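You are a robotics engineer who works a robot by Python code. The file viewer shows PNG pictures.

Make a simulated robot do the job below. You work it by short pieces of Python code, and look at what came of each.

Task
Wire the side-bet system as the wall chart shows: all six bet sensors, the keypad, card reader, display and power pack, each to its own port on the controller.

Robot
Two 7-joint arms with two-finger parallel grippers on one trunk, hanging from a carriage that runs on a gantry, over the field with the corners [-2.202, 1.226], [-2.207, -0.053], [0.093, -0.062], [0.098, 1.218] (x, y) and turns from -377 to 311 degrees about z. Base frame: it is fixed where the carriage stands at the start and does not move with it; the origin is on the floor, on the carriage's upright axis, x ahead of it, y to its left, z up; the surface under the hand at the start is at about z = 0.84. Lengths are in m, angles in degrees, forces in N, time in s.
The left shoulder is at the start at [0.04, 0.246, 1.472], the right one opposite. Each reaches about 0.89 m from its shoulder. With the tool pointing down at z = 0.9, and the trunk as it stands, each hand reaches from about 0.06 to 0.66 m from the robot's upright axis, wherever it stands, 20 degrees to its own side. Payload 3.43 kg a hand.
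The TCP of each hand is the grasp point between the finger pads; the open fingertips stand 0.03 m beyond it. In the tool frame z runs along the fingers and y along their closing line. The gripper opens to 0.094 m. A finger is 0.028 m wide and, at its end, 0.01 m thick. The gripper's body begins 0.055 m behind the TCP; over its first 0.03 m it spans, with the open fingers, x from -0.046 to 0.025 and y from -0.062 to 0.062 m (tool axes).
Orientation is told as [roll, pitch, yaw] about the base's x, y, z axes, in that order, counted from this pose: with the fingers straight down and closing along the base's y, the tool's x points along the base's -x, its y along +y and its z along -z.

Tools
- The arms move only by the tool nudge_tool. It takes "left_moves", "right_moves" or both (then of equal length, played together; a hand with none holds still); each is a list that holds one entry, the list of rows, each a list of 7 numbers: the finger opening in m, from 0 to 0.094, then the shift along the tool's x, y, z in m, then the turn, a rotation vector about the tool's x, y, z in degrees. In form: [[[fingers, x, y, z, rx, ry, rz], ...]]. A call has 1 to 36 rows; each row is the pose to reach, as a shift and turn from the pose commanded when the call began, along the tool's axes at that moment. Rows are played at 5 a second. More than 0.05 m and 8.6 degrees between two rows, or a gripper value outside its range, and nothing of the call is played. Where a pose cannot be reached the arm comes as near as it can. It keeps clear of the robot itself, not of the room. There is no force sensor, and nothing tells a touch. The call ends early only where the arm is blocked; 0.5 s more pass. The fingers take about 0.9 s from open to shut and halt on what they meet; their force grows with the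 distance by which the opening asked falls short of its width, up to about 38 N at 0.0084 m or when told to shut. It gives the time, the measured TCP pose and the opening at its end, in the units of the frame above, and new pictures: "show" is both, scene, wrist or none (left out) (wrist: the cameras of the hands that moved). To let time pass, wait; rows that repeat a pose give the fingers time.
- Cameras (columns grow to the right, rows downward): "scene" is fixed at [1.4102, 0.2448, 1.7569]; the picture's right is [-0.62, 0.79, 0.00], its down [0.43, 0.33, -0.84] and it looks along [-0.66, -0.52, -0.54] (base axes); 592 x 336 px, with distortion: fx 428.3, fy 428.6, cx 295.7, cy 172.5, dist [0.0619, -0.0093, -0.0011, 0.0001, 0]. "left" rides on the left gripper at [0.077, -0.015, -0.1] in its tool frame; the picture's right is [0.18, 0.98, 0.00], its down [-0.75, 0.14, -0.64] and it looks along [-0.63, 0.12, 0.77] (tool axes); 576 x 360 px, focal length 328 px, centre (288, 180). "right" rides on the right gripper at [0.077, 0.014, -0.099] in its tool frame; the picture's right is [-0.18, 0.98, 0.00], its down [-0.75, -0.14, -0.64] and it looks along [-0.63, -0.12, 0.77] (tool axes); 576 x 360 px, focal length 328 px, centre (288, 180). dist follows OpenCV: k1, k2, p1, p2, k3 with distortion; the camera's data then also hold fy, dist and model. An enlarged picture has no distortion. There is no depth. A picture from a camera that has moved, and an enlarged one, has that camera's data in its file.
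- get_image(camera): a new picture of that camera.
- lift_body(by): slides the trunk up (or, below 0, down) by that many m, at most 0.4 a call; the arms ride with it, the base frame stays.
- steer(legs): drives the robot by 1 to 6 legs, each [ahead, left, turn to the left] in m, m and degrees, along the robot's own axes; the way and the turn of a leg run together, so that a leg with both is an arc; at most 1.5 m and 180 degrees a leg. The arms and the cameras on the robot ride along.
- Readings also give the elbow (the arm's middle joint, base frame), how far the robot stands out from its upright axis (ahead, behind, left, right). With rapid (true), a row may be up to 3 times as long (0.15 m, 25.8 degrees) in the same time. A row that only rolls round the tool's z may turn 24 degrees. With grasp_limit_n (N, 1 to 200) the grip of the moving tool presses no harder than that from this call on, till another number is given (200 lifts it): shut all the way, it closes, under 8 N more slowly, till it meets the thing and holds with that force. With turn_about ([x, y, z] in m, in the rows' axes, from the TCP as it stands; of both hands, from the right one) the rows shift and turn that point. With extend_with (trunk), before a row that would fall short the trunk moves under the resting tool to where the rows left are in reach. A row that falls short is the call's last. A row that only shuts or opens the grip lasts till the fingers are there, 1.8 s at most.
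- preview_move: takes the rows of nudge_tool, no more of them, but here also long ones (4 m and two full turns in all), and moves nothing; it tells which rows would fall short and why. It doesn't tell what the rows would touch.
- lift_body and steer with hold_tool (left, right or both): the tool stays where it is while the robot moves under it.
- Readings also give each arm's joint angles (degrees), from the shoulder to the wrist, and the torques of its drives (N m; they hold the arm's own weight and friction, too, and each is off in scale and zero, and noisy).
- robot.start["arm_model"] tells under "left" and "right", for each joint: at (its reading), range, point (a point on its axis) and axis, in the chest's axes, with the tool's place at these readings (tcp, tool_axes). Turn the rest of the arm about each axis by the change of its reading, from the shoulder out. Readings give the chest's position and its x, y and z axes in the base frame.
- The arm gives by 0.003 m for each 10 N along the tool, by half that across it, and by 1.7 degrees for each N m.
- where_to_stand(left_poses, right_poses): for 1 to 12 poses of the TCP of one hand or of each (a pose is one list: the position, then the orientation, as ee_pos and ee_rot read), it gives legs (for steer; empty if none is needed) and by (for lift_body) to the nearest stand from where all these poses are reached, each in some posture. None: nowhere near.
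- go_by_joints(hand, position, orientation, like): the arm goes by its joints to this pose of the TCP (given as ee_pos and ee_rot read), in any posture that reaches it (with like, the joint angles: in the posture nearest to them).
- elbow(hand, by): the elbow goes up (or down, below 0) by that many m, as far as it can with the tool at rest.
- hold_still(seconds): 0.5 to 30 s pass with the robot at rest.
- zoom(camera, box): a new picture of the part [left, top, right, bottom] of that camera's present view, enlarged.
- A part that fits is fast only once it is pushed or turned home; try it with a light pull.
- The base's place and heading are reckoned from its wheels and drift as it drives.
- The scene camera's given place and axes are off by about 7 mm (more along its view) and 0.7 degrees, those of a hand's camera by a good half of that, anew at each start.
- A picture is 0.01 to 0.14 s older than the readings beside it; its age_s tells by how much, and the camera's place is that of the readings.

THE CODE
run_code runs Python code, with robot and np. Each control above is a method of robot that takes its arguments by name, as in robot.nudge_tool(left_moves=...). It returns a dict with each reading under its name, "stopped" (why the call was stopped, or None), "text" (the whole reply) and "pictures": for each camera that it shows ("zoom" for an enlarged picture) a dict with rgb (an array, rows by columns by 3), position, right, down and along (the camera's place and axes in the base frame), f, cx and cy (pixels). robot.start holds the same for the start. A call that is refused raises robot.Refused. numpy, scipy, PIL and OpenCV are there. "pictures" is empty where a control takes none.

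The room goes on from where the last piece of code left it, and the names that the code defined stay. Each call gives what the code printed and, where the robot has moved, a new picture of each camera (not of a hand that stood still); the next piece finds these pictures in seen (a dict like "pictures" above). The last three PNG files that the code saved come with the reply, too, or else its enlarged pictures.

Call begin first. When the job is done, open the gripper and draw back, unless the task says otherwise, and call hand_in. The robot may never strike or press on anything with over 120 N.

Request:
begin()

```text
The code runs in /workdir/runs/start0.
clock: 0.0
left_ee_pos: [0.3904, -0.0459, 1.2146]
left_ee_rot: [0.0, 0.0, 0.0]
left_opening: 0.094
left_joint angles: [120.7, -3.0, -120.6, 105.3, -51.5, 21.7, -162.6]
left_joint torques: [15.58, 3.61, 7.72, -3.35, 0.23, -0.23, 0.14]
left_elbow: [0.3385, 0.2003, 1.6285]
right_ee_pos: [0.3863, -0.4682, 1.1454]
right_ee_rot: [-0.1, 0.0, 0.0]
right_opening: 0.0938
right_joint angles: [-40.1, 114.0, 13.5, 111.1, -56.7, 7.1, 124.5]
right_joint torques: [10.23, 11.23, 9.67, -1.63, -0.11, -0.05, -0.13]
right_elbow: [0.1573, -0.5566, 1.5608]
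trunk travel left (down, up): [-0.625, 0.156]
robot x, y, heading: [0.0033, 0.0005, 0.0]
stands out: [0.439, 0.094, 0.312, 0.633]
chest position: [0.0002, 0.0002, 1.4717]
chest axes: [[1.0, 0.0, 0.0], [0.0, 1.0, 0.0], [0.0, 0.0, 1.0]]
at 0 s; pictures: scene, right, left
```

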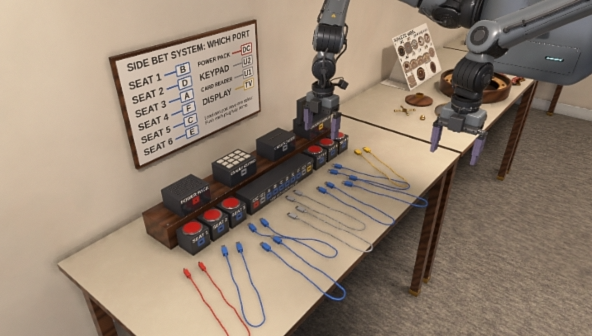

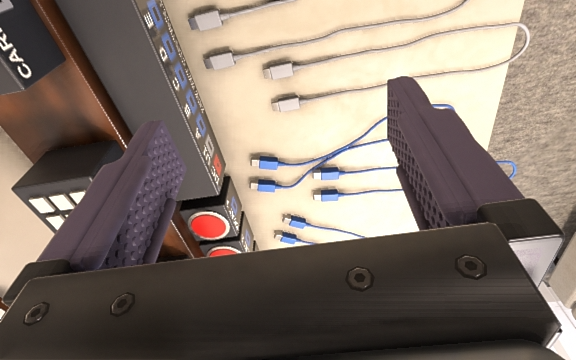

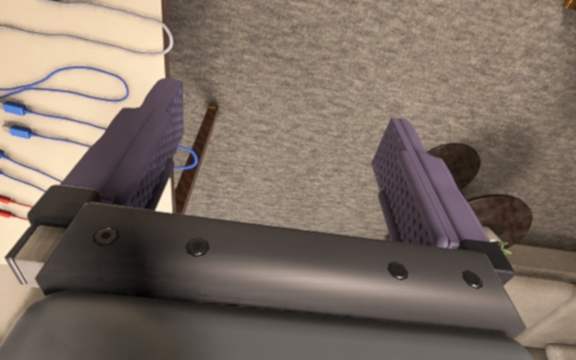

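```python
print(robot.start.keys())
print(robot.start['text'] if 'text' in robot.start else None)
print(robot.start['arm_model'])
from PIL import Image
def save(p,name):
    Image.fromarray(np.asarray(p['rgb']).astype(np.uint8)).save(name)
z=robot.zoom(camera='scene',box=[100,10,280,180]); print({k:v for k,v in z['pictures']['zoom'].items() if k!='rgb'}, z['pictures']['zoom']['rgb'].shape)
save(z['pictures']['zoom'],'a.png')
z=robot.zoom(camera='scene',box=[140,140,320,270]);save(z['pictures']['zoom'],'b.png')
z=robot.zoom(camera='scene',box=[250,90,430,220]);save(z['pictures']['zoom'],'c.png')
```

```text
dict_keys(['stopped', 'text', 'clock', 'left_ee_pos', 'left_ee_rot', 'left_opening', 'left_joint angles', 'left_joint torques', 'left_elbow', 'right_ee_pos', 'right_ee_rot', 'right_opening', 'right_joint angles', 'right_joint torques', 'right_elbow', 'trunk travel left (down, up)', 'robot x, y, heading', 'stands out', 'chest position', 'chest axes', 'pictures', 'arm_model'])
clock: 0.0
left_ee_pos: [0.3904, -0.0459, 1.2146]
left_ee_rot: [0.0, 0.0, 0.0]
left_opening: 0.094
left_joint angles: [120.7, -3.0, -120.6, 105.3, -51.5, 21.7, -162.6]
left_joint torques: [15.58, 3.61, 7.72, -3.35, 0.23, -0.23, 0.14]
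left_elbow: [0.3385, 0.2003, 1.6285]
right_ee_pos: [0.3863, -0.4682, 1.1454]
right_ee_rot: [-0.1, 0.0, 0.0]
right_opening: 0.0938
right_joint angles: [-40.1, 114.0, 13.5, 111.1, -56.7, 7.1, 124.5]
right_joint torques: [10.23, 11.23, 9.67, -1.63, -0.11, -0.05, -0.13]
right_elbow: [0.1573, -0.5566, 1.5608]
trunk travel left (down, up): [-0.625, 0.156]
robot x, y, heading: [0.0033, 0.0005, 0.0]
stands out: [0.439, 0.094, 0.312, 0.633]
chest position: [0.0002, 0.0002, 1.4717]
chest axes: [[1.0, 0.0, 0.0], [0.0, 1.0, 0.0], [0.0, 0.0, 1.0]]
{'left': {'at': [120.67, -3.04, -120.62, 105.28, -51.45, 21.72, -162.61], 'range': [[-66.0, 170.0], [-23.0, 147.0], [-147.0, 147.0], [2.0, 144.0], [-84.0, 84.0], [-115.0, 115.0], [-172.0, 172.0]], 'point': [[0.04, 0.1732, 0.0], [0.04, 0.2462, 0.0], [0.1273, 0.2408, 0.0518], [0.3379, 0.2014, 0.1582], [0.3618, -0.038, 0.0058], [0.3894, -0.0466, -0.0668], [0.3894, -0.0466, -0.1218]], 'axis': [[0.0, -1.0, 0.0], [-0.5101, 0.0, 0.8601], [-0.8589, 0.053, -0.5094], [0.4622, 0.5086, -0.7264], [-0.8867, 0.2776, -0.3699], [0.2986, 0.9544, 0.0004], [0.0002, -0.0004, 1.0]], 'slides': [False, False, False, False, False, False, False], 'tcp': [0.3893, -0.0465, -0.2568], 'tool_axes': [[-1.0, -0.0004, 0.0002], [-0.0004, 1.0, 0.0004], [-0.0002, 0.0004, -1.0]]}, 'right': {'at': [-40.09, 114.03, 13.46, 111.14, -56.7, 7.08, 124.52], 'range': [[-66.0, 170.0], [-23.0, 147.0], [-147.0, 147.0], [2.0, 144.0], [-84.0, 84.0], [-115.0, 115.0], [-172.0, 172.0]], 'point': [[0.04, -0.1732, 0.0], [0.04, -0.2462, 0.0], [0.0667, -0.339, 0.0317], [0.1564, -0.5527, 0.0911], [0.3798, -0.46, -0.0593], [0.3852, -0.4679, -0.1368], [0.3853, -0.4679, -0.1918]], 'axis': [[0.0, -1.0, 0.0], [-0.765, 0.0, 0.644], [0.2622, -0.9133, 0.3115], [0.3939, 0.396, 0.8295], [0.5623, -0.8177, 0.1234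], [0.824, 0.5666, 0.0001], [0.0001, 0.0, -1.0]], 'slides': [False, False, False, False, False, False, False], 'tcp': [0.3853, -0.4679, -0.3268], 'tool_axes': [[-1.0, 0.0002, -0.0001], [0.0002, 1.0, 0.0], [0.0001, 0.0, -1.0]]}}
{'position': array([1.4102, 0.2448, 1.7569]), 'right': array([-0.6181,  0.7861,  0.    ]), 'down': array([ 0.4251,  0.3343, -0.8412]), 'along': array([-0.6612, -0.52  , -0.5408]), 'f': 851.6, 'cx': 503.6, 'cy': 319.6, 'age_s': 0.063} (335, 592, 3)
at 0 s; pictures: a.png, b.png, c.png
```

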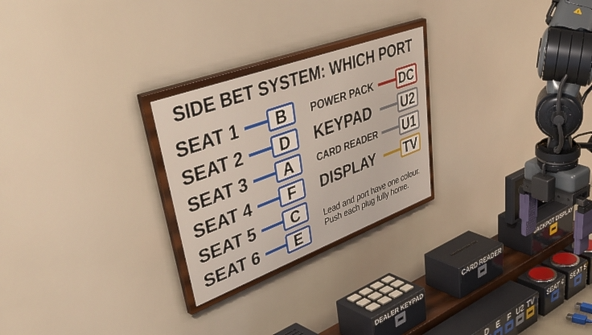

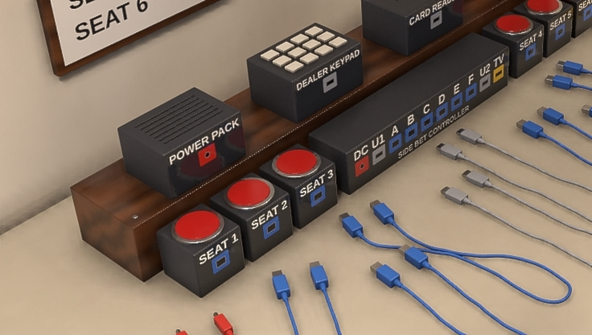

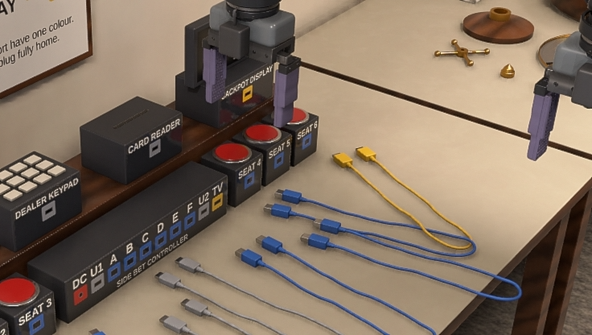

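```python
z=robot.zoom(camera='scene',box=[115,25,265,165]); save(z['pictures']['zoom'],'a.png')
z=robot.zoom(camera='scene',box=[230,150,330,220]);save(z['pictures']['zoom'],'b.png')
z=robot.zoom(camera='scene',box=[160,200,400,336]);save(z['pictures']['zoom'],'c.png')
for k,v in robot.start['pictures'].items(): print(k,{a:b for a,b in v.items() if a!='rgb'})
```

```text
scene {'position': array([1.4102, 0.2448, 1.7569]), 'right': array([-0.6181,  0.7861,  0.    ]), 'down': array([ 0.4251,  0.3343, -0.8412]), 'along': array([-0.6612, -0.52  , -0.5408]), 'f': 428.3, 'cx': 295.7, 'cy': 172.5, 'fy': 428.6, 'dist': array([ 0.0619, -0.0093, -0.0011,  0.0001,  0.    ]), 'model': 'radial', 'age_s': 0.063}
right {'position': array([ 0.3084, -0.454 ,  1.2444]), 'right': array([ 1.839e-01,  9.830e-01, -6.000e-04]), 'down': array([ 0.7534, -0.1406,  0.6424]), 'along': array([ 0.6314, -0.1186, -0.7663]), 'f': 328.0, 'cx': 288.0, 'cy': 180.0, 'age_s': 0.046}
left {'position': array([ 0.3128, -0.0611,  1.3143]), 'right': array([-0.1846,  0.9828,  0.0011]), 'down': array([0.7538, 0.1409, 0.6418]), 'along': array([ 0.6307,  0.1193, -0.7669]), 'f': 328.0, 'cx': 288.0, 'cy': 180.0, 'age_s': 0.02}
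at 0 s; pictures: a.png, b.png, c.png
```

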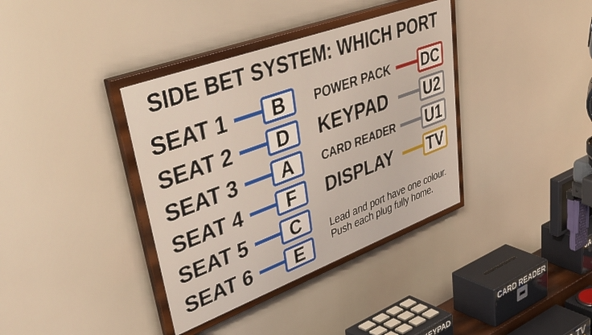

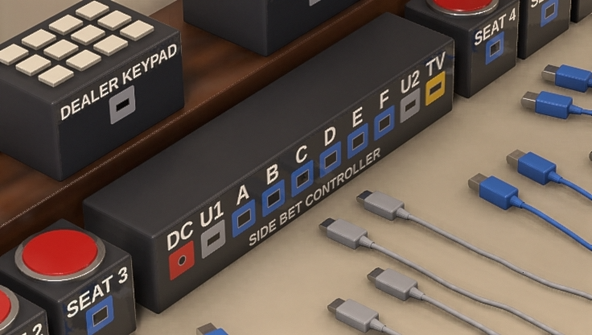

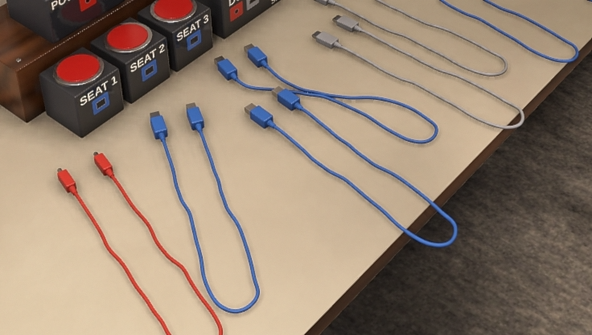

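```python
import cv2, time
from scipy.spatial.transform import Rotation as Rot
def ray(p,u,v):
    if 'dist' in p:
        K=np.array([[p['f'],0,p['cx']],[0,p.get('fy',p['f']),p['cy']],[0,0,1]])
        x,y=cv2.undistortPoints(np.array([[[u,v]]],float),K,np.array(p['dist']))[0,0]
    else:
        x=(u-p['cx'])/p['f'];y=(v-p['cy'])/p['f']
    d=np.array(p['along'])+x*np.array(p['right'])+y*np.array(p['down'])
    return np.array(p['position']),d/np.linalg.norm(d)
def onz(p,u,v,z):
    o,d=ray(p,u,v);return o+d*(z-o[2])/d[2]
def proj(p,X):
    X=np.array(X)-np.array(p['position'])
    x=X@p['right']/(X@p['along']);y=X@p['down']/(X@p['along'])
    if 'dist' in p:
        k1,k2,p1,p2,k3=p['dist'];r2=x*x+y*y
        c=1+k1*r2+k2*r2*r2
        x,y=x*c+2*p1*x*y+p2*(r2+2*x*x),y*c+p1*(r2+2*y*y)+2*p2*x*y
    return np.array([p['cx']+p['f']*x,p['cy']+p.get('fy',p['f'])*y])
S=robot.start['pictures']['scene']
for n,(u,v) in dict(seat1=(194,255),seat3=(235,227),ctrl_l=(252,216),ctrl_r=(314,172),seat6=(345,152),red=(187,272),yel=(360,152),tablec=(57,263),tabedge=(290,333),tabedge2=(455,163),blue=(265,245),loop=(345,295),yloop=(408,187)).items():
    print(n,onz(S,u,v,0.84).round(3))
print(robot.zoom.__doc__)
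import inspect
print(dir(robot))
```

```text
seat1 [ 0.844 -0.593  0.84 ]
seat3 [ 0.674 -0.589  0.84 ]
ctrl_l [ 0.597 -0.584  0.84 ]
ctrl_r [ 0.241 -0.582  0.84 ]
seat6 [ 0.032 -0.571  0.84 ]
red [ 0.902 -0.555  0.84 ]
yel [-0.008 -0.521  0.84 ]
tablec [ 1.109 -0.884  0.84 ]
tabedge [ 0.879 -0.191  0.84 ]
tabedge2 [-0.167 -0.172  0.84 ]
blue [ 0.678 -0.453  0.84 ]
loop [ 0.692 -0.149  0.84 ]
yloop [ 0.108 -0.244  0.84 ]
None
['Refused', '__class__', '__delattr__', '__dict__', '__dir__', '__doc__', '__eq__', '__firstlineno__', '__format__', '__ge__', '__getattr__', '__getattribute__', '__getstate__', '__gt__', '__hash__', '__init__', '__init_subclass__', '__le__', '__lt__', '__module__', '__ne__', '__new__', '__reduce__', '__reduce_ex__', '__repr__', '__setattr__', '__sizeof__', '__static_attributes__', '__str__', '__subclasshook__', '__weakref__', '_answer', '_n', 'start']
at 0 s; pictures: none, as the robot has not moved
```

```python
z=robot.zoom(camera='right',box=[180,0,330,120]); save(z['pictures']['zoom'],'a.png')
z=robot.zoom(camera='right',box=[190,120,370,250]);save(z['pictures']['zoom'],'b.png')
z=robot.zoom(camera='right',box=[130,0,250,190]);save(z['pictures']['zoom'],'c.png')
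L=[[0.88,-0.53,0.875,0,0,-90],[0.82,-0.57,0.9,0,0,-90],[0.75,-0.66,0.97,0,0,-90],[0.3,-0.57,0.89,0,0,-90],[0.45,-0.4,0.87,0,0,-90]]
r=robot.where_to_stand(left_poses=L); print(r['text'])
r=robot.where_to_stand(right_poses=L); print(r['text'])
```

```text
legs: None
by: None
legs: None
by: None
at 0 s; pictures: scene, a.png, b.png, c.png
```

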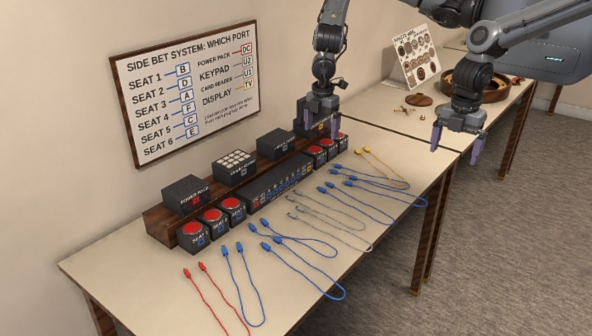

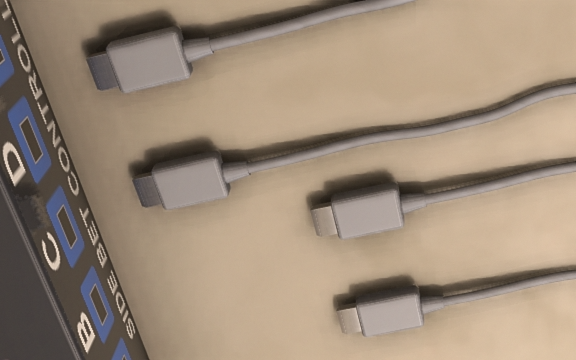

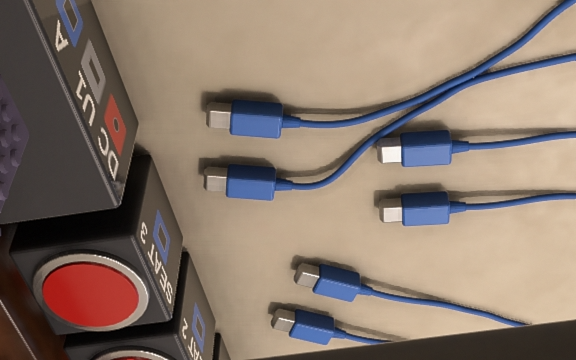

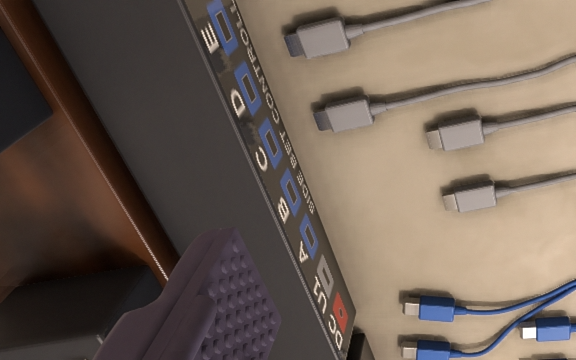

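```python
def tri(*obs):
    A=np.zeros((3,3));b=np.zeros(3);rs=[]
    for p,u,v in obs:
        o,d=ray(p,u,v);M=np.eye(3)-np.outer(d,d);A+=M;b+=M@o;rs.append((o,M))
    X=np.linalg.solve(A,b)
    return X,[round(float(np.linalg.norm(M@(X-o))),4) for o,M in rs]
R0=robot.start['pictures']['right']
print('seat3 btn',tri((S,230,203),(R0,209,225)))
print('DC',tri((S,256.5,204),(R0,217,163)))
print('blue a',tri((S,252,228),(R0,264,185)))
print('blue b',tri((S,265,223),(R0,266,162)))
print('grey',tri((S,293,214),(R0,287,102)))
for P in ([0.88,-0.53,0.875],[0.85,-0.53,0.875],[0.82,-0.57,0.9],[0.78,-0.57,0.9],[0.75,-0.66,0.97],[0.7,-0.66,0.97]):
  for h in ('left','right'):
    r=robot.where_to_stand(**{h+'_poses':[P+[0,0,-90]]}); print(P,h,r['text'].replace('\n',' '))
```

```text
seat3 btn (array([ 0.64879334, -0.63545435,  0.90621335]), [0.0049, 0.0049])
DC (array([ 0.56382645, -0.59955579,  0.86900949]), [0.0065, 0.0065])
blue a (array([ 0.64153149, -0.55092452,  0.83841951]), [0.0068, 0.0068])
blue b (array([ 0.59595499, -0.5358932 ,  0.83829792]), [0.0082, 0.0082])
grey (array([ 0.50355365, -0.48729498,  0.84053482]), [0.0061, 0.0061])
[0.88, -0.53, 0.875] left legs: None by: None
[0.88, -0.53, 0.875] right legs: None by: None
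[0.85, -0.53, 0.875] left legs: None by: None
[0.85, -0.53, 0.875] right legs: [[0.0931, -0.0592, 0.0], [0.0, 0.0, 30.0]] by: -0.4
[0.82, -0.57, 0.9] left legs: None by: None
[0.82, -0.57, 0.9] right legs: [[0.0931, -0.0592, 0.0], [0.0, 0.0, 30.0]] by: -0.3
[0.78, -0.57, 0.9] left legs: [[0.0931, -0.0592, 0.0], [0.0, 0.0, -90.0]] by: -0.3
[0.78, -0.57, 0.9] right legs: [[0.0931, -0.0592, 0.0], [0.0, 0.0, 30.0]] by: -0.3
[0.75, -0.66, 0.97] left legs: None by: None
[0.75, -0.66, 0.97] right legs: [[0.0931, -0.0592, 0.0], [0.0, 0.0, 30.0]] by: -0.3
[0.7, -0.66, 0.97] left legs: [[0.0931, -0.0592, 0.0], [0.0, 0.0, -90.0]] by: -0.3
[0.7, -0.66, 0.97] right legs: [[0.0931, -0.0592, 0.0], [0.0, 0.0, 30.0]] by: -0.3
at 0 s; pictures: scene
```

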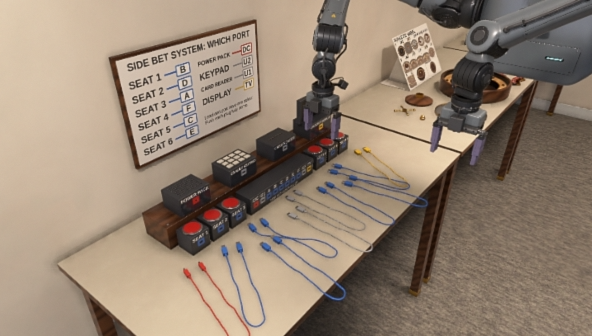

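```python
from scipy.optimize import least_squares
AM=robot.start['arm_model']
R_0=np.array([[-1,0,0],[0,1,0],[0,0,-1.]])
def rpy2R(rpy): return Rot.from_euler('xyz',rpy,degrees=True).as_matrix()@R_0
def R2rpy(R): return Rot.from_matrix(R@R_0.T).as_euler('xyz',degrees=True)
def fk(h,q,full=False):
    m=AM[h];R=np.eye(3);t=np.zeros(3);pts=[]
    for i in range(7):
        a=np.array(m['axis'][i]);a=a/np.linalg.norm(a);p=np.array(m['point'][i])
        pts.append(R@p+t)
        Ri=Rot.from_rotvec(a*np.radians(q[i]-m['at'][i])).as_matrix()
        t=t+R@(p-Ri@p);R=R@Ri
    P=R@np.array(m['tcp'])+t;RR=R@np.array(m['tool_axes']).T
    return (P,RR,pts) if full else (P,RR)
def ik(h,P,R,chest,head,q0=None,n=6,marg=3,seed=0):
    C=Rot.from_euler('z',head,degrees=True).as_matrix()
    Pc=C.T@(np.array(P)-chest);Rc=C.T@R
    rg=np.array(AM[h]['range']);lo=rg[:,0]+marg;hi=rg[:,1]-marg
    rng=np.random.default_rng(seed);out=[]
    for k in range(n):
        s=np.clip(np.array(q0,float),lo+.01,hi-.01) if (q0 is not None and k==0) else lo+(hi-lo)*rng.random(7)
        def f(q):
            p,r=fk(h,q);return np.r_[(p-Pc)*1000,Rot.from_matrix(r@Rc.T).as_rotvec()*200]
        o=least_squares(f,s,bounds=(lo,hi),max_nfev=60)
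        out.append((float(np.linalg.norm(o.fun)),o.x))
        if out[-1][0]<0.5: break
    out.sort(key=lambda a:a[0]);return out[0]
def toolR(tilt=0,yaw=0):
    # fingers down, camera on +y side; tilt>0 leans the wrist toward +y; yaw about base z
    return Rot.from_euler('z',yaw,degrees=True).as_matrix()@Rot.from_euler('x',-tilt,degrees=True).as_matrix()@rpy2R([0,0,-90])
print(toolR(30).round(2),R2rpy(toolR(30)))
for n,(u,v) in dict(red1=(187,273),red2=(203,266),b1=(225,251),b2=(240,247),b3=(252,228),b4=(265,223),g=(293,214)).items(): print(n,onz(S,u,v,0.845).round(3))
t=time.time()
for head in (-90,-105,-120):
  for tilt in (0,20,35):
    res=[]
    for P in ([0.87,-0.56,0.87],[0.79,-0.58,0.9],[0.73,-0.66,0.97],[0.3,-0.57,0.89],[0.45,-0.42,0.87],[0.1,-0.57,0.89]):
        e,q=ik('left',P,toolR(tilt),np.array([0.09,-0.058,1.17]),head,n=3)
        res.append(round(e,1))
    print(head,tilt,res,round(time.time()-t))
```

```text
[[-0.    1.    0.  ]
 [ 0.87  0.   -0.5 ]
 [-0.5  -0.   -0.87]] [-6.36110936e-15 -3.00000000e+01 -9.00000000e+01]
red1 [ 0.907 -0.548  0.845]
red2 [ 0.861 -0.533  0.845]
b1 [ 0.777 -0.528  0.845]
b2 [ 0.737 -0.504  0.845]
b3 [ 0.648 -0.537  0.845]
b4 [ 0.602 -0.52   0.845]
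g [ 0.507 -0.477  0.845]
-90 0 [34.3, 4.3, 18.1, 0.2, 1.5, 0.0] 6
-90 20 [1.5, 0.3, 0.0, 0.0, 0.0, 7.0] 11
-90 35 [0.2, 0.0, 0.0, 0.0, 7.0, 0.0] 17
-105 0 [18.5, 1.2, 12.5, 0.3, 57.4, 86.3] 24
-105 20 [0.0, 1.7, 0.0, 0.0, 15.8, 33.3] 27
-105 35 [0.0, 16.9, 10.1, 0.0, 39.5, 40.9] 33
-120 0 [12.6, 0.0, 3.1, 0.9, 81.3, 36.2] 41
-120 20 [8.3, 27.6, 13.8, 7.1, 28.3, 67.8] 49
-120 35 [0.0, 43.4, 34.4, 14.1, 47.5, 82.4] 55
at 0 s; pictures: none, as the robot has not moved
```

```python
r=robot.lift_body(by=0.08)
r=robot.steer(legs=[[0.085,-0.055,0],[0,0,-90]]); print(r['text'])
```

```text
clock: 6.4
left_ee_pos: [0.0356, -0.4423, 1.2943]
left_ee_rot: [0.0, 0.0, -90.4]
left_opening: 0.094
left_joint angles: [120.6, -3.0, -120.5, 105.3, -51.7, 21.7, -162.7]
left_joint torques: [15.19, 4.29, 7.66, -2.64, 0.26, -0.3, 0.15]
left_elbow: [0.2818, -0.3932, 1.7099]
right_ee_pos: [-0.3849, -0.436, 1.2255]
right_ee_rot: [0.0, -0.1, -90.4]
right_opening: 0.0938
right_joint angles: [-39.8, 114.0, 13.3, 111.2, -56.7, 7.2, 124.5]
right_joint torques: [10.49, 11.88, 10.03, -2.09, -0.17, 0.04, -0.08]
right_elbow: [-0.4685, -0.2076, 1.6407]
trunk travel left (down, up): [-0.704, 0.077]
robot x, y, heading: [0.0854, -0.0526, -90.1]
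stands out: [0.439, 0.094, 0.312, 0.633]
chest position: [0.0847, -0.0542, 1.551]
chest axes: [[-0.0072, -1.0, -0.0001], [1.0, -0.0072, -0.0002], [0.0002, -0.0001, 1.0]]
at 6 s; pictures: scene, right, left
```

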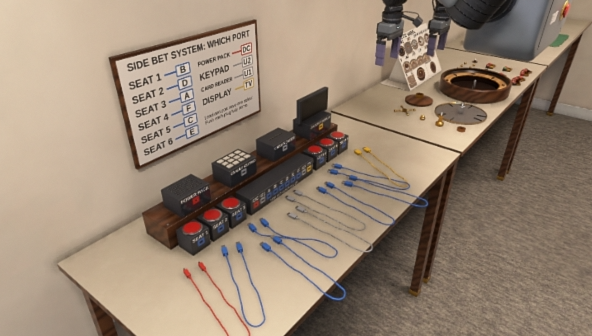

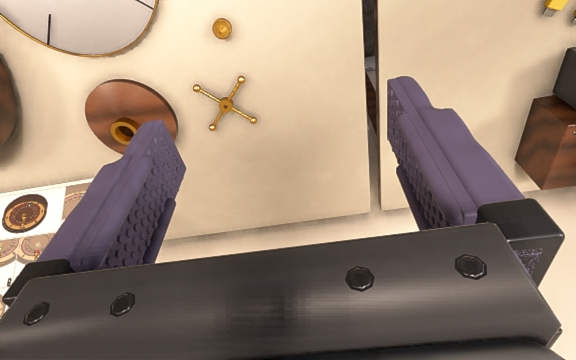

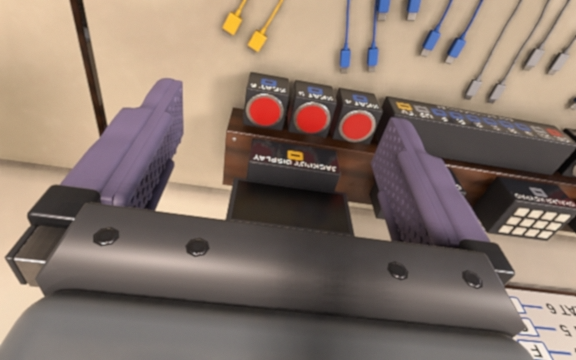

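```python
def rodr(a,th):
    K=np.array([[0,-a[2],a[1]],[a[2],0,-a[0]],[-a[1],a[0],0]]);return np.eye(3)+np.sin(th)*K+(1-np.cos(th))*K@K
_M={h:dict(ax=[np.array(a)/np.linalg.norm(a) for a in AM[h]['axis']],pt=[np.array(p) for p in AM[h]['point']],at=np.array(AM[h]['at']),tcp=np.array(AM[h]['tcp']),ta=Rot.from_matrix(np.array(AM[h]['tool_axes']).T).as_matrix(),rg=np.array(AM[h]['range'])) for h in AM}
def fkj(h,q):
    m=_M[h];R=np.eye(3);t=np.zeros(3);pts=[];axs=[]
    for i in range(7):
        a=m['ax'][i];p=m['pt'][i];pts.append(R@p+t);axs.append(R@a)
        Ri=rodr(a,np.radians(q[i]-m['at'][i]));t=t+R@(p-Ri@p);R=R@Ri
    P=R@m['tcp']+t;pts=np.array(pts);axs=np.array(axs)
    J=np.vstack([np.cross(axs,P-pts).T,axs.T])
    return P,R@m['ta'],J,pts
def rlog(R): return cv2.Rodrigues(R)[0].ravel()
def ik1(h,Pc,Rc,q,marg=3,it=80):
    rg=_M[h]['rg'];lo=rg[:,0]+marg;hi=rg[:,1]-marg;q=np.clip(np.array(q,float),lo,hi);W=np.array([1,1,1,.25,.25,.25])
    for k in range(it):
        P,R,J,pts=fkj(h,q);e=np.r_[Pc-P,rlog(Rc@R.T)]*W
        if np.linalg.norm(e)<1e-4:break
        J=J*W[:,None];free=np.ones(7)
        for _ in range(3):
            Jf=J*free;dq=Jf.T@np.linalg.solve(Jf@Jf.T+1e-4*np.eye(6),e)
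            bad=((q<=lo)&(dq<0))|((q>=hi)&(dq>0))
            if not bad.any():break
            free[bad]=0
        dq=np.degrees(dq);dq*=min(1,20/(abs(dq).max()+1e-9));q=np.clip(q+dq,lo,hi)
    return np.linalg.norm(e)*1000,q,pts
def ik(h,P,R,chest,head=-90.4,q0=None,n=8,marg=3,allsol=False):
    C=Rot.from_euler('z',head,degrees=True).as_matrix();Pc=C.T@(np.array(P)-chest);Rc=C.T@R
    rg=_M[h]['rg'];rng=np.random.default_rng(0);out=[]
    for k in range(n):
        s=q0 if (q0 is not None and k==0) else rg[:,0]+(rg[:,1]-rg[:,0])*rng.random(7)
        e,q,pts=ik1(h,Pc,Rc,s,marg);out.append((e,q,C@pts[3]+chest))
        if e<0.5 and not allsol:break
    out.sort(key=lambda a:a[0]);return out if allsol else out[0]
t=time.time()
for cz in (1.15,1.25,1.35):
  for tilt in (0,15,30):
    res=[]
    for P in ([0.88,-0.55,0.87],[0.79,-0.58,0.9],[0.73,-0.66,0.97],[0.55,-0.57,0.89],[0.3,-0.57,0.89],[0.45,-0.42,0.87],[0.1,-0.57,0.89],[0.1,-0.66,0.97]):
        e,q,el=ik('left',P,toolR(tilt),np.array([0.0847,-0.054,cz]))
        res.append(round(e,1))
    print(cz,tilt,res,round(time.time()-t))
```

```text
1.15 0 [np.float64(44.7), np.float64(5.3), np.float64(21.9), np.float64(0.0), np.float64(16.1), np.float64(0.1), np.float64(10.6), np.float64(44.7)] 3
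1.15 15 [np.float64(20.1), np.float64(0.1), np.float64(0.1), np.float64(0.0), np.float64(0.0), np.float64(0.0), np.float64(0.0), np.float64(29.8)] 6
1.15 30 [np.float64(0.0), np.float64(0.0), np.float64(0.0), np.float64(0.1), np.float64(0.0), np.float64(9.2), np.float64(0.0), np.float64(8.6)] 7
1.25 0 [np.float64(56.2), np.float64(16.8), np.float64(26.1), np.float64(0.0), np.float64(45.1), np.float64(0.1), np.float64(24.5), np.float64(20.7)] 9
1.25 15 [np.float64(21.4), np.float64(0.1), np.float64(0.1), np.float64(0.0), np.float64(36.1), np.float64(0.0), np.float64(3.7), np.float64(35.4)] 11
1.25 30 [np.float64(0.1), np.float64(0.0), np.float64(0.0), np.float64(0.0), np.float64(29.7), np.float64(0.0), np.float64(0.0), np.float64(14.5)] 13
1.35 0 [np.float64(77.7), np.float64(34.3), np.float64(38.4), np.float64(0.0), np.float64(32.0), np.float64(13.3), np.float64(46.4), np.float64(6.4)] 15
1.35 15 [np.float64(53.2), np.float64(0.0), np.float64(0.0), np.float64(0.0), np.float64(55.4), np.float64(24.7), np.float64(25.7), np.float64(49.6)] 18
1.35 30 [np.float64(31.9), np.float64(0.1), np.float64(0.1), np.float64(0.0), np.float64(68.5), np.float64(19.6), np.float64(8.0), np.float64(29.6)] 21
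at 6 s; pictures: none, as the robot has not moved
```

```python
np.set_printoptions(suppress=True,linewidth=160)
for h,cz,P in (('left',1.25,[0.45,-0.56,0.89]),('left',1.25,[0.3,-0.56,0.89]),('left',1.25,[0.78,-0.56,0.89]),('right',1.25,[0.3,-0.56,0.89]),('right',1.25,[0.08,-0.56,0.89]),('right',1.25,[0.45,-0.56,0.89])):
    o=ik(h,P,toolR(20),np.array([0.0847,-0.054,cz]),n=30,allsol=True)
    print(h,cz,P)
    o=[a for a in o if a[0]<1];o.sort(key=lambda a:-a[2][2])
    for e,q,el in o[::max(1,len(o)//5)]: print('  ',q.round(0),el.round(2))
```

```text
left 1.25 [0.45, -0.56, 0.89]
   [-55. 144.   8. 109. -17.  -6. 149.] [ 0.52 -0.34  1.38]
   [-61. 129.  26. 108. -34. -10. 139.] [ 0.58 -0.31  1.33]
   [-61. 129.  27. 108. -34. -10. 139.] [ 0.58 -0.31  1.33]
   [-63. 127.  30. 108. -37. -11. 138.] [ 0.59 -0.3   1.32]
   [-63. 127.  30. 108. -37. -11. 138.] [ 0.59 -0.3   1.32]
   [-63. 127.  30. 108. -37. -11. 138.] [ 0.59 -0.3   1.32]
   [ 114.   56. -144.  108.  -40.  -12.  135.] [ 0.6  -0.29  1.31]
   [ 101.   63. -124.  107.  -50.  -16.  130.] [ 0.62 -0.28  1.27]
   [ 34.  57. -34. 102. -81. -35. 114.] [ 0.6  -0.23  1.1 ]
left 1.25 [0.3, -0.56, 0.89]
   [ 112.   31. -142.  111.  -40.  -15.  163.] [ 0.49 -0.38  1.34]
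   [  92.   44. -113.  109.  -60.  -23.  152.] [ 0.54 -0.36  1.25]
   [   7.    3.   -8.  113.    7. -100.    2.] [ 0.34 -0.17  0.92]
left 1.25 [0.78, -0.56, 0.89]
   [-63. 123.  -2.  64.  -5.  30. 121.] [ 0.61 -0.27  1.3 ]
   [-63. 123.  -2.  64.  -5.  30. 121.] [ 0.61 -0.27  1.3 ]
   [101.  37. 138.  55.  49.  16. 169.] [ 0.55 -0.36  1.28]
   [ 106.   69. -144.   60.  -35.   24.   94.] [ 0.64 -0.24  1.26]
   [  81.   29.  102.   43.   73.  -19. -161.] [ 0.52 -0.38  1.2 ]
   [ 42.  63. -21.  43. -73. -19.  51.] [ 0.63 -0.23  1.15]
right 1.25 [0.3, -0.56, 0.89]
right 1.25 [0.08, -0.56, 0.89]
   [ 114.   -9. -142.   97.  -37.   -2. -167.] [-0.09 -0.41  1.36]
   [ 112.   -7. -140.   96.  -40.   -3. -169.] [-0.1  -0.41  1.35]
   [ 79.  11. -95.  90. -78. -30. 166.] [-0.2  -0.42  1.19]
   [ 78.  11. -93.  89. -79. -31. 166.] [-0.2  -0.42  1.18]
   [  31.    3.  -57.   94.   57. -103.   -1.] [-0.16 -0.28  0.97]
right 1.25 [0.45, -0.56, 0.89]
at 6 s; pictures: none, as the robot has not moved
```

```python
ST={}
CMD={}
def upd(r):
    ST.update({k:v for k,v in r.items() if k not in('pictures',)})
    return r
def meas(h): return np.array(ST[h+'_ee_pos']),rpy2R(ST[h+'_ee_rot'])
def sync(h): CMD[h]=meas(h)
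upd(r);sync('left');sync('right')
GRIP={'left':0.094,'right':0.094}
def rows_for(h,way,step=0.03,astep=6,hold=0):
    P0,R0=CMD[h];rows=[];Pa,Ra=P0,R0;g=GRIP[h]
    for w in way:
        P=np.array(w[0],float) if w[0] is not None else Pa
        R=w[1] if len(w)>1 and w[1] is not None else Ra
        if len(w)>2 and w[2] is not None: g=w[2]
        st=w[3] if len(w)>3 else step
        rv=rlog(R@Ra.T)
        n=int(max(1,np.ceil(np.linalg.norm(P-Pa)/st-1e-9),np.ceil(np.degrees(np.linalg.norm(rv))/astep-1e-9)))
        for i in range(1,n+1):
            Pi=Pa+(P-Pa)*i/n;Ri=Rot.from_rotvec(rv*i/n).as_matrix()@Ra
            rows.append([float(g)]+list(map(float,R0.T@(Pi-P0)))+list(map(float,np.degrees(Rot.from_matrix(R0.T@Ri).as_rotvec()))))
        Pa,Ra=P,R
    rows+= [rows[-1]]*hold
    return rows,Pa,Ra,g
def move(h,way,step=0.03,astep=6,hold=0,show='none',quiet=False,**kw):
    rows,P,R,g=rows_for(h,way,step,astep,hold)
    assert len(rows)<=36,len(rows)
    a={h+'_moves':[rows]}
    if show!='none':a['show']=show
    r=upd(robot.nudge_tool(**a,**kw))
    CMD[h]=(P,R);GRIP[h]=g
    Pm,Rm=meas(h);e=(Pm-P)*1000;ea=np.degrees(rlog(Rm@R.T))
    if r['stopped'] or not quiet: print(h,'at',Pm.round(4),'err mm',e.round(1),'deg',ea.round(1),'open',r[h+'_opening'],'q',r[h+'_joint angles'],'STOP' if r['stopped'] else '',r['stopped'] or '')
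    if r['stopped']: print(r['text']); sync(h)
    return r
def preview(h,way):
    rows,P,R,g=rows_for(h,way,0.05,8)
    r=robot.preview_move(**{h+'_moves':[rows[:36]]});print(r['text']);return r
P,R=CMD['right']
preview('right',[(P+[0,0.06,0.17],R)])
r=move('right',[(P+[0,0.06,0.17],R)])
print(r['text'])
```

```text
every row is in reach
right at [-0.3848 -0.3769  1.3959] err mm [ 0.1 -0.9  0.4] deg [-0.1  0.  -0. ] open 0.0938 q [7.7, 121.6, -8.8, 125.1, -70.9, 25.3, 124.8]  
clock: 8.2
left_ee_pos: [0.0352, -0.4423, 1.2952]
left_ee_rot: [0.0, -0.1, -90.3]
left_opening: 0.094
left_joint angles: [120.7, -2.9, -120.4, 105.3, -51.7, 21.8, -162.7]
left_joint torques: [15.59, 2.9, 8.0, -2.85, 0.14, -0.21, 0.16]
left_elbow: [0.2818, -0.3935, 1.7071]
right_ee_pos: [-0.3848, -0.3769, 1.3959]
right_ee_rot: [0.0, -0.2, -90.4]
right_opening: 0.0938
right_joint angles: [7.7, 121.6, -8.8, 125.1, -70.9, 25.3, 124.8]
right_joint torques: [6.53, 14.49, 9.51, -3.58, -0.21, -0.01, -0.06]
right_elbow: [-0.4497, -0.0993, 1.7244]
right joints allow a turn about the tool's z of: [40.0, -300.0]
trunk travel left (down, up): [-0.704, 0.077]
robot x, y, heading: [0.0854, -0.0526, -90.1]
stands out: [0.438, 0.094, 0.312, 0.62]
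chest position: [0.0864, -0.0533, 1.5498]
chest axes: [[-0.0062, -1.0, 0.0], [1.0, -0.0062, 0.0], [0.0, 0.0, 1.0]]
at 8 s; pictures: scene, right
```

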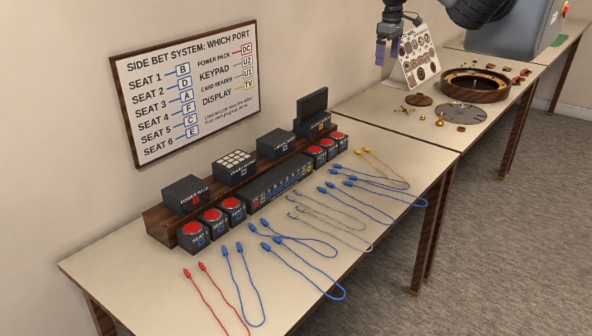

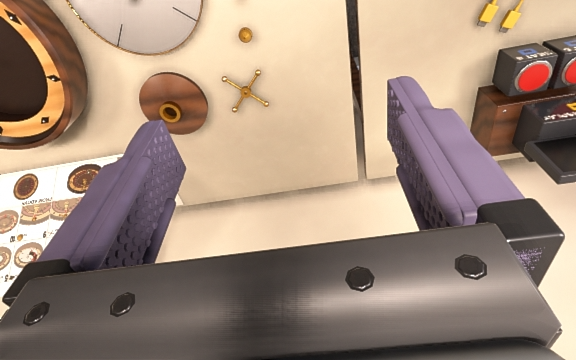

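```python
e,q,el=ik('left',[0.42,-0.45,1.33],toolR(15),np.array([0.085,-0.054,1.55]),q0=[112,40,-135,115,-45,-10,140]);print(e,q,el)
r=upd(robot.go_by_joints(hand='left',position=[0.42,-0.45,1.33],orientation=list(R2rpy(toolR(15))),like=list(q)));print(r['text'])
r=upd(robot.lift_body(by=-0.25));print(r['text'])
sync('left');sync('right')
```

```text
0.0007501637442221735 [ 140.64529718   68.51290718 -140.20144232  134.15719317  -69.73249938   -2.34508241  150.07173737] [ 0.63810633 -0.20689227  1.64514076]
clock: 14.8
left_ee_pos: [0.4211, -0.4496, 1.3293]
left_ee_rot: [0.1, -15.1, -89.9]
left_opening: 0.094
left_joint angles: [135.8, 70.2, -134.5, 134.1, -72.3, -3.4, 149.9]
left_joint torques: [9.15, -9.27, 9.24, -0.52, 0.58, -0.6, 0.19]
left_elbow: [0.6395, -0.2102, 1.635]
right_ee_pos: [-0.385, -0.3772, 1.3957]
right_ee_rot: [0.0, -0.1, -90.4]
right_opening: 0.0938
right_joint angles: [7.5, 121.5, -8.7, 125.0, -70.8, 25.1, 124.8]
right_joint torques: [6.62, 14.55, 9.12, -3.41, -0.13, 0.04, -0.12]
right_elbow: [-0.4514, -0.0977, 1.7289]
trunk travel left (down, up): [-0.704, 0.077]
robot x, y, heading: [0.0854, -0.0526, -90.1]
stands out: [0.422, 0.094, 0.635, 0.62]
chest position: [0.0853, -0.0543, 1.5517]
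chest axes: [[-0.0063, -1.0, 0.0], [1.0, -0.0063, 0.0], [0.0, 0.0, 1.0]]
clock: 18.4
left_ee_pos: [0.42, -0.4487, 1.0806]
left_ee_rot: [0.2, -15.1, -90.0]
left_opening: 0.094
left_joint angles: [136.0, 70.1, -134.8, 134.2, -72.2, -3.4, 149.9]
left_joint torques: [9.53, -9.24, 8.83, -0.92, 0.56, -0.62, 0.2]
left_elbow: [0.6455, -0.2074, 1.3846]
right_ee_pos: [-0.385, -0.3761, 1.1454]
right_ee_rot: [0.0, -0.1, -90.4]
right_opening: 0.0938
right_joint angles: [7.4, 121.7, -9.0, 125.1, -70.5, 25.0, 124.9]
right_joint torques: [5.93, 13.82, 10.45, -3.72, -0.07, -0.03, -0.15]
right_elbow: [-0.4526, -0.0978, 1.4801]
trunk travel left (down, up): [-0.454, 0.327]
robot x, y, heading: [0.0854, -0.0526, -90.1]
stands out: [0.422, 0.094, 0.635, 0.62]
chest position: [0.0861, -0.0546, 1.303]
chest axes: [[-0.0063, -1.0, 0.0], [1.0, -0.0063, 0.0], [0.0, 0.0, 1.0]]
at 18 s; pictures: scene, right, left
```

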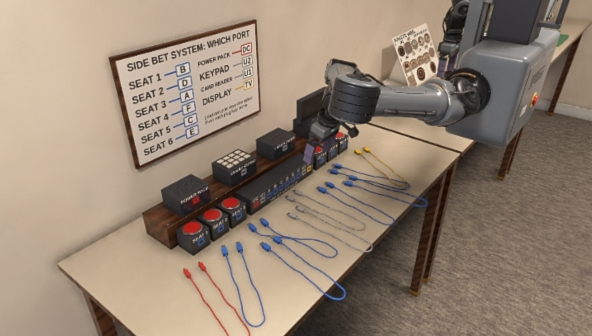

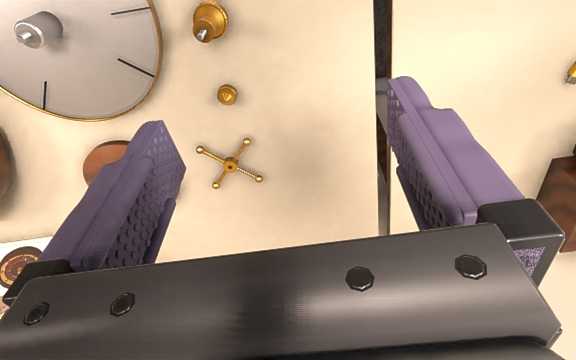

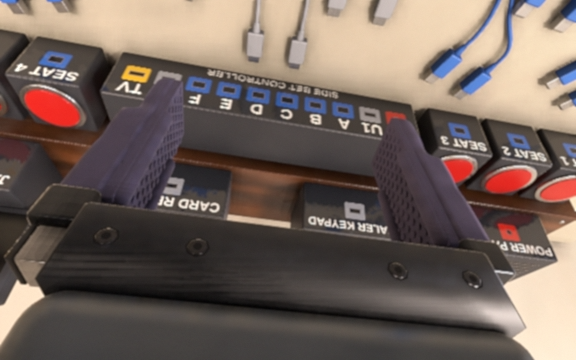

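```python
t=time.time()
z=robot.zoom(camera='left',box=[144,45,432,225]);p=z['pictures']['zoom'];print(time.time()-t,{k:v for k,v in p.items() if k!='rgb'},p['rgb'].shape)
save(p,'a.png')
z=robot.zoom(camera='left',box=[240,70,336,130]);p=z['pictures']['zoom'];print(time.time()-t,{k:v for k,v in p.items() if k!='rgb'},p['rgb'].shape)
save(p,'b.png')
z=robot.get_image(camera='left');p=z['pictures']['left'];print(time.time()-t,{k:v for k,v in p.items() if k!='rgb'},p['rgb'].shape); print(z.keys()); print(z['text'])
```

```text
0.7820403575897217 {'position': array([ 0.4055, -0.3485,  1.1553]), 'right': array([ 0.9826,  0.1797, -0.046 ]), 'down': array([ 0.1406, -0.5605,  0.8161]), 'along': array([ 0.1209, -0.8085, -0.576 ]), 'f': 656.1, 'cx': 288.0, 'cy': 270.0, 'age_s': 0.036} (360, 576, 3)
1.4693124294281006 {'position': array([ 0.4055, -0.3485,  1.1553]), 'right': array([ 0.9826,  0.1797, -0.046 ]), 'down': array([ 0.1406, -0.5605,  0.8161]), 'along': array([ 0.1209, -0.8085, -0.576 ]), 'f': 1968.2, 'cx': 288.0, 'cy': 660.0, 'age_s': 0.036} (360, 576, 3)
2.220273733139038 {'position': array([ 0.4055, -0.3485,  1.1553]), 'right': array([ 0.9826,  0.1797, -0.046 ]), 'down': array([ 0.1406, -0.5605,  0.8161]), 'along': array([ 0.1209, -0.8085, -0.576 ]), 'f': 328.0, 'cx': 288.0, 'cy': 180.0, 'age_s': 0.036} (360, 576, 3)
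dict_keys(['stopped', 'text', 'taken', 'pictures'])
taken
at 18 s; pictures: a.png, b.png
```

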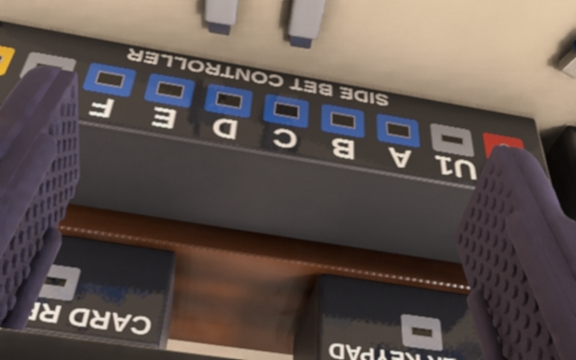

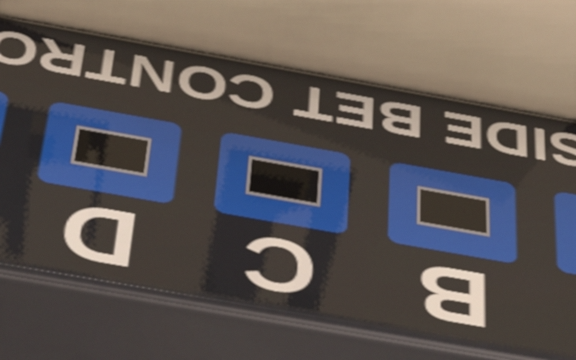

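```python
VIEWS=[]
def hires(h='left',s=3,box=(0,0,576,360)):
    tw,th=576//s,360//s
    x0,y0,x1,y1=box;nx=int(np.ceil((x1-x0)/tw));ny=int(np.ceil((y1-y0)/th))
    img=np.zeros((ny*360,nx*576,3),np.uint8)
    for j in range(ny):
        for i in range(nx):
            p=robot.zoom(camera=h,box=[x0+i*tw,y0+j*th,x0+(i+1)*tw,y0+(j+1)*th])['pictures']['zoom']
            img[j*360:(j+1)*360,i*576:(i+1)*576]=p['rgb']
            if i==0 and j==0: q=dict(p)
    q['rgb']=img;q['h']=h;q['meas']=meas(h);q['cmd']=CMD[h];q['s']=s;q['box']=box
    return q
def show(p,name,maxw=1400,rot=True):
    im=p['rgb'] if isinstance(p,dict) else p
    if rot: im=im[::-1,::-1]
    if im.shape[1]>maxw: im=cv2.resize(im,(maxw,int(im.shape[0]*maxw/im.shape[1])),interpolation=cv2.INTER_AREA)
    Image.fromarray(np.ascontiguousarray(im)).save(name)
VIEWS.append(hires())
for P,R in (([0.42,-0.44,0.98],toolR(20)),([0.55,-0.44,0.99],toolR(15,-12)),([0.66,-0.45,0.99],toolR(20,0))):
    move('left',[(P,R)]);VIEWS.append(hires())
show(VIEWS[1],'a.png');show(VIEWS[2],'b.png');show(VIEWS[3],'c.png')
```

```text
left at [ 0.4177 -0.4411  0.9789] err mm [-2.3 -1.1 -1.1] deg [0.1 0.3 0.1] open 0.094 q [106.8, 75.8, -123.9, 133.5, -61.9, -25.0, 141.9]  
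left at [ 0.5491 -0.4376  0.9905] err mm [-0.9  2.4  0.5] deg [-0.3  0.2  0.1] open 0.094 q [108.5, 93.5, -117.5, 118.7, -67.5, -8.5, 101.8]  
left at [ 0.6585 -0.4528  0.9856] err mm [-1.5 -2.8 -4.4] deg [0.2 0.4 0.1] open 0.094 q [105.3, 98.5, -114.5, 104.2, -61.5, -6.0, 94.6]
at 23 s; pictures: scene, left, a.png, b.png, c.png
```

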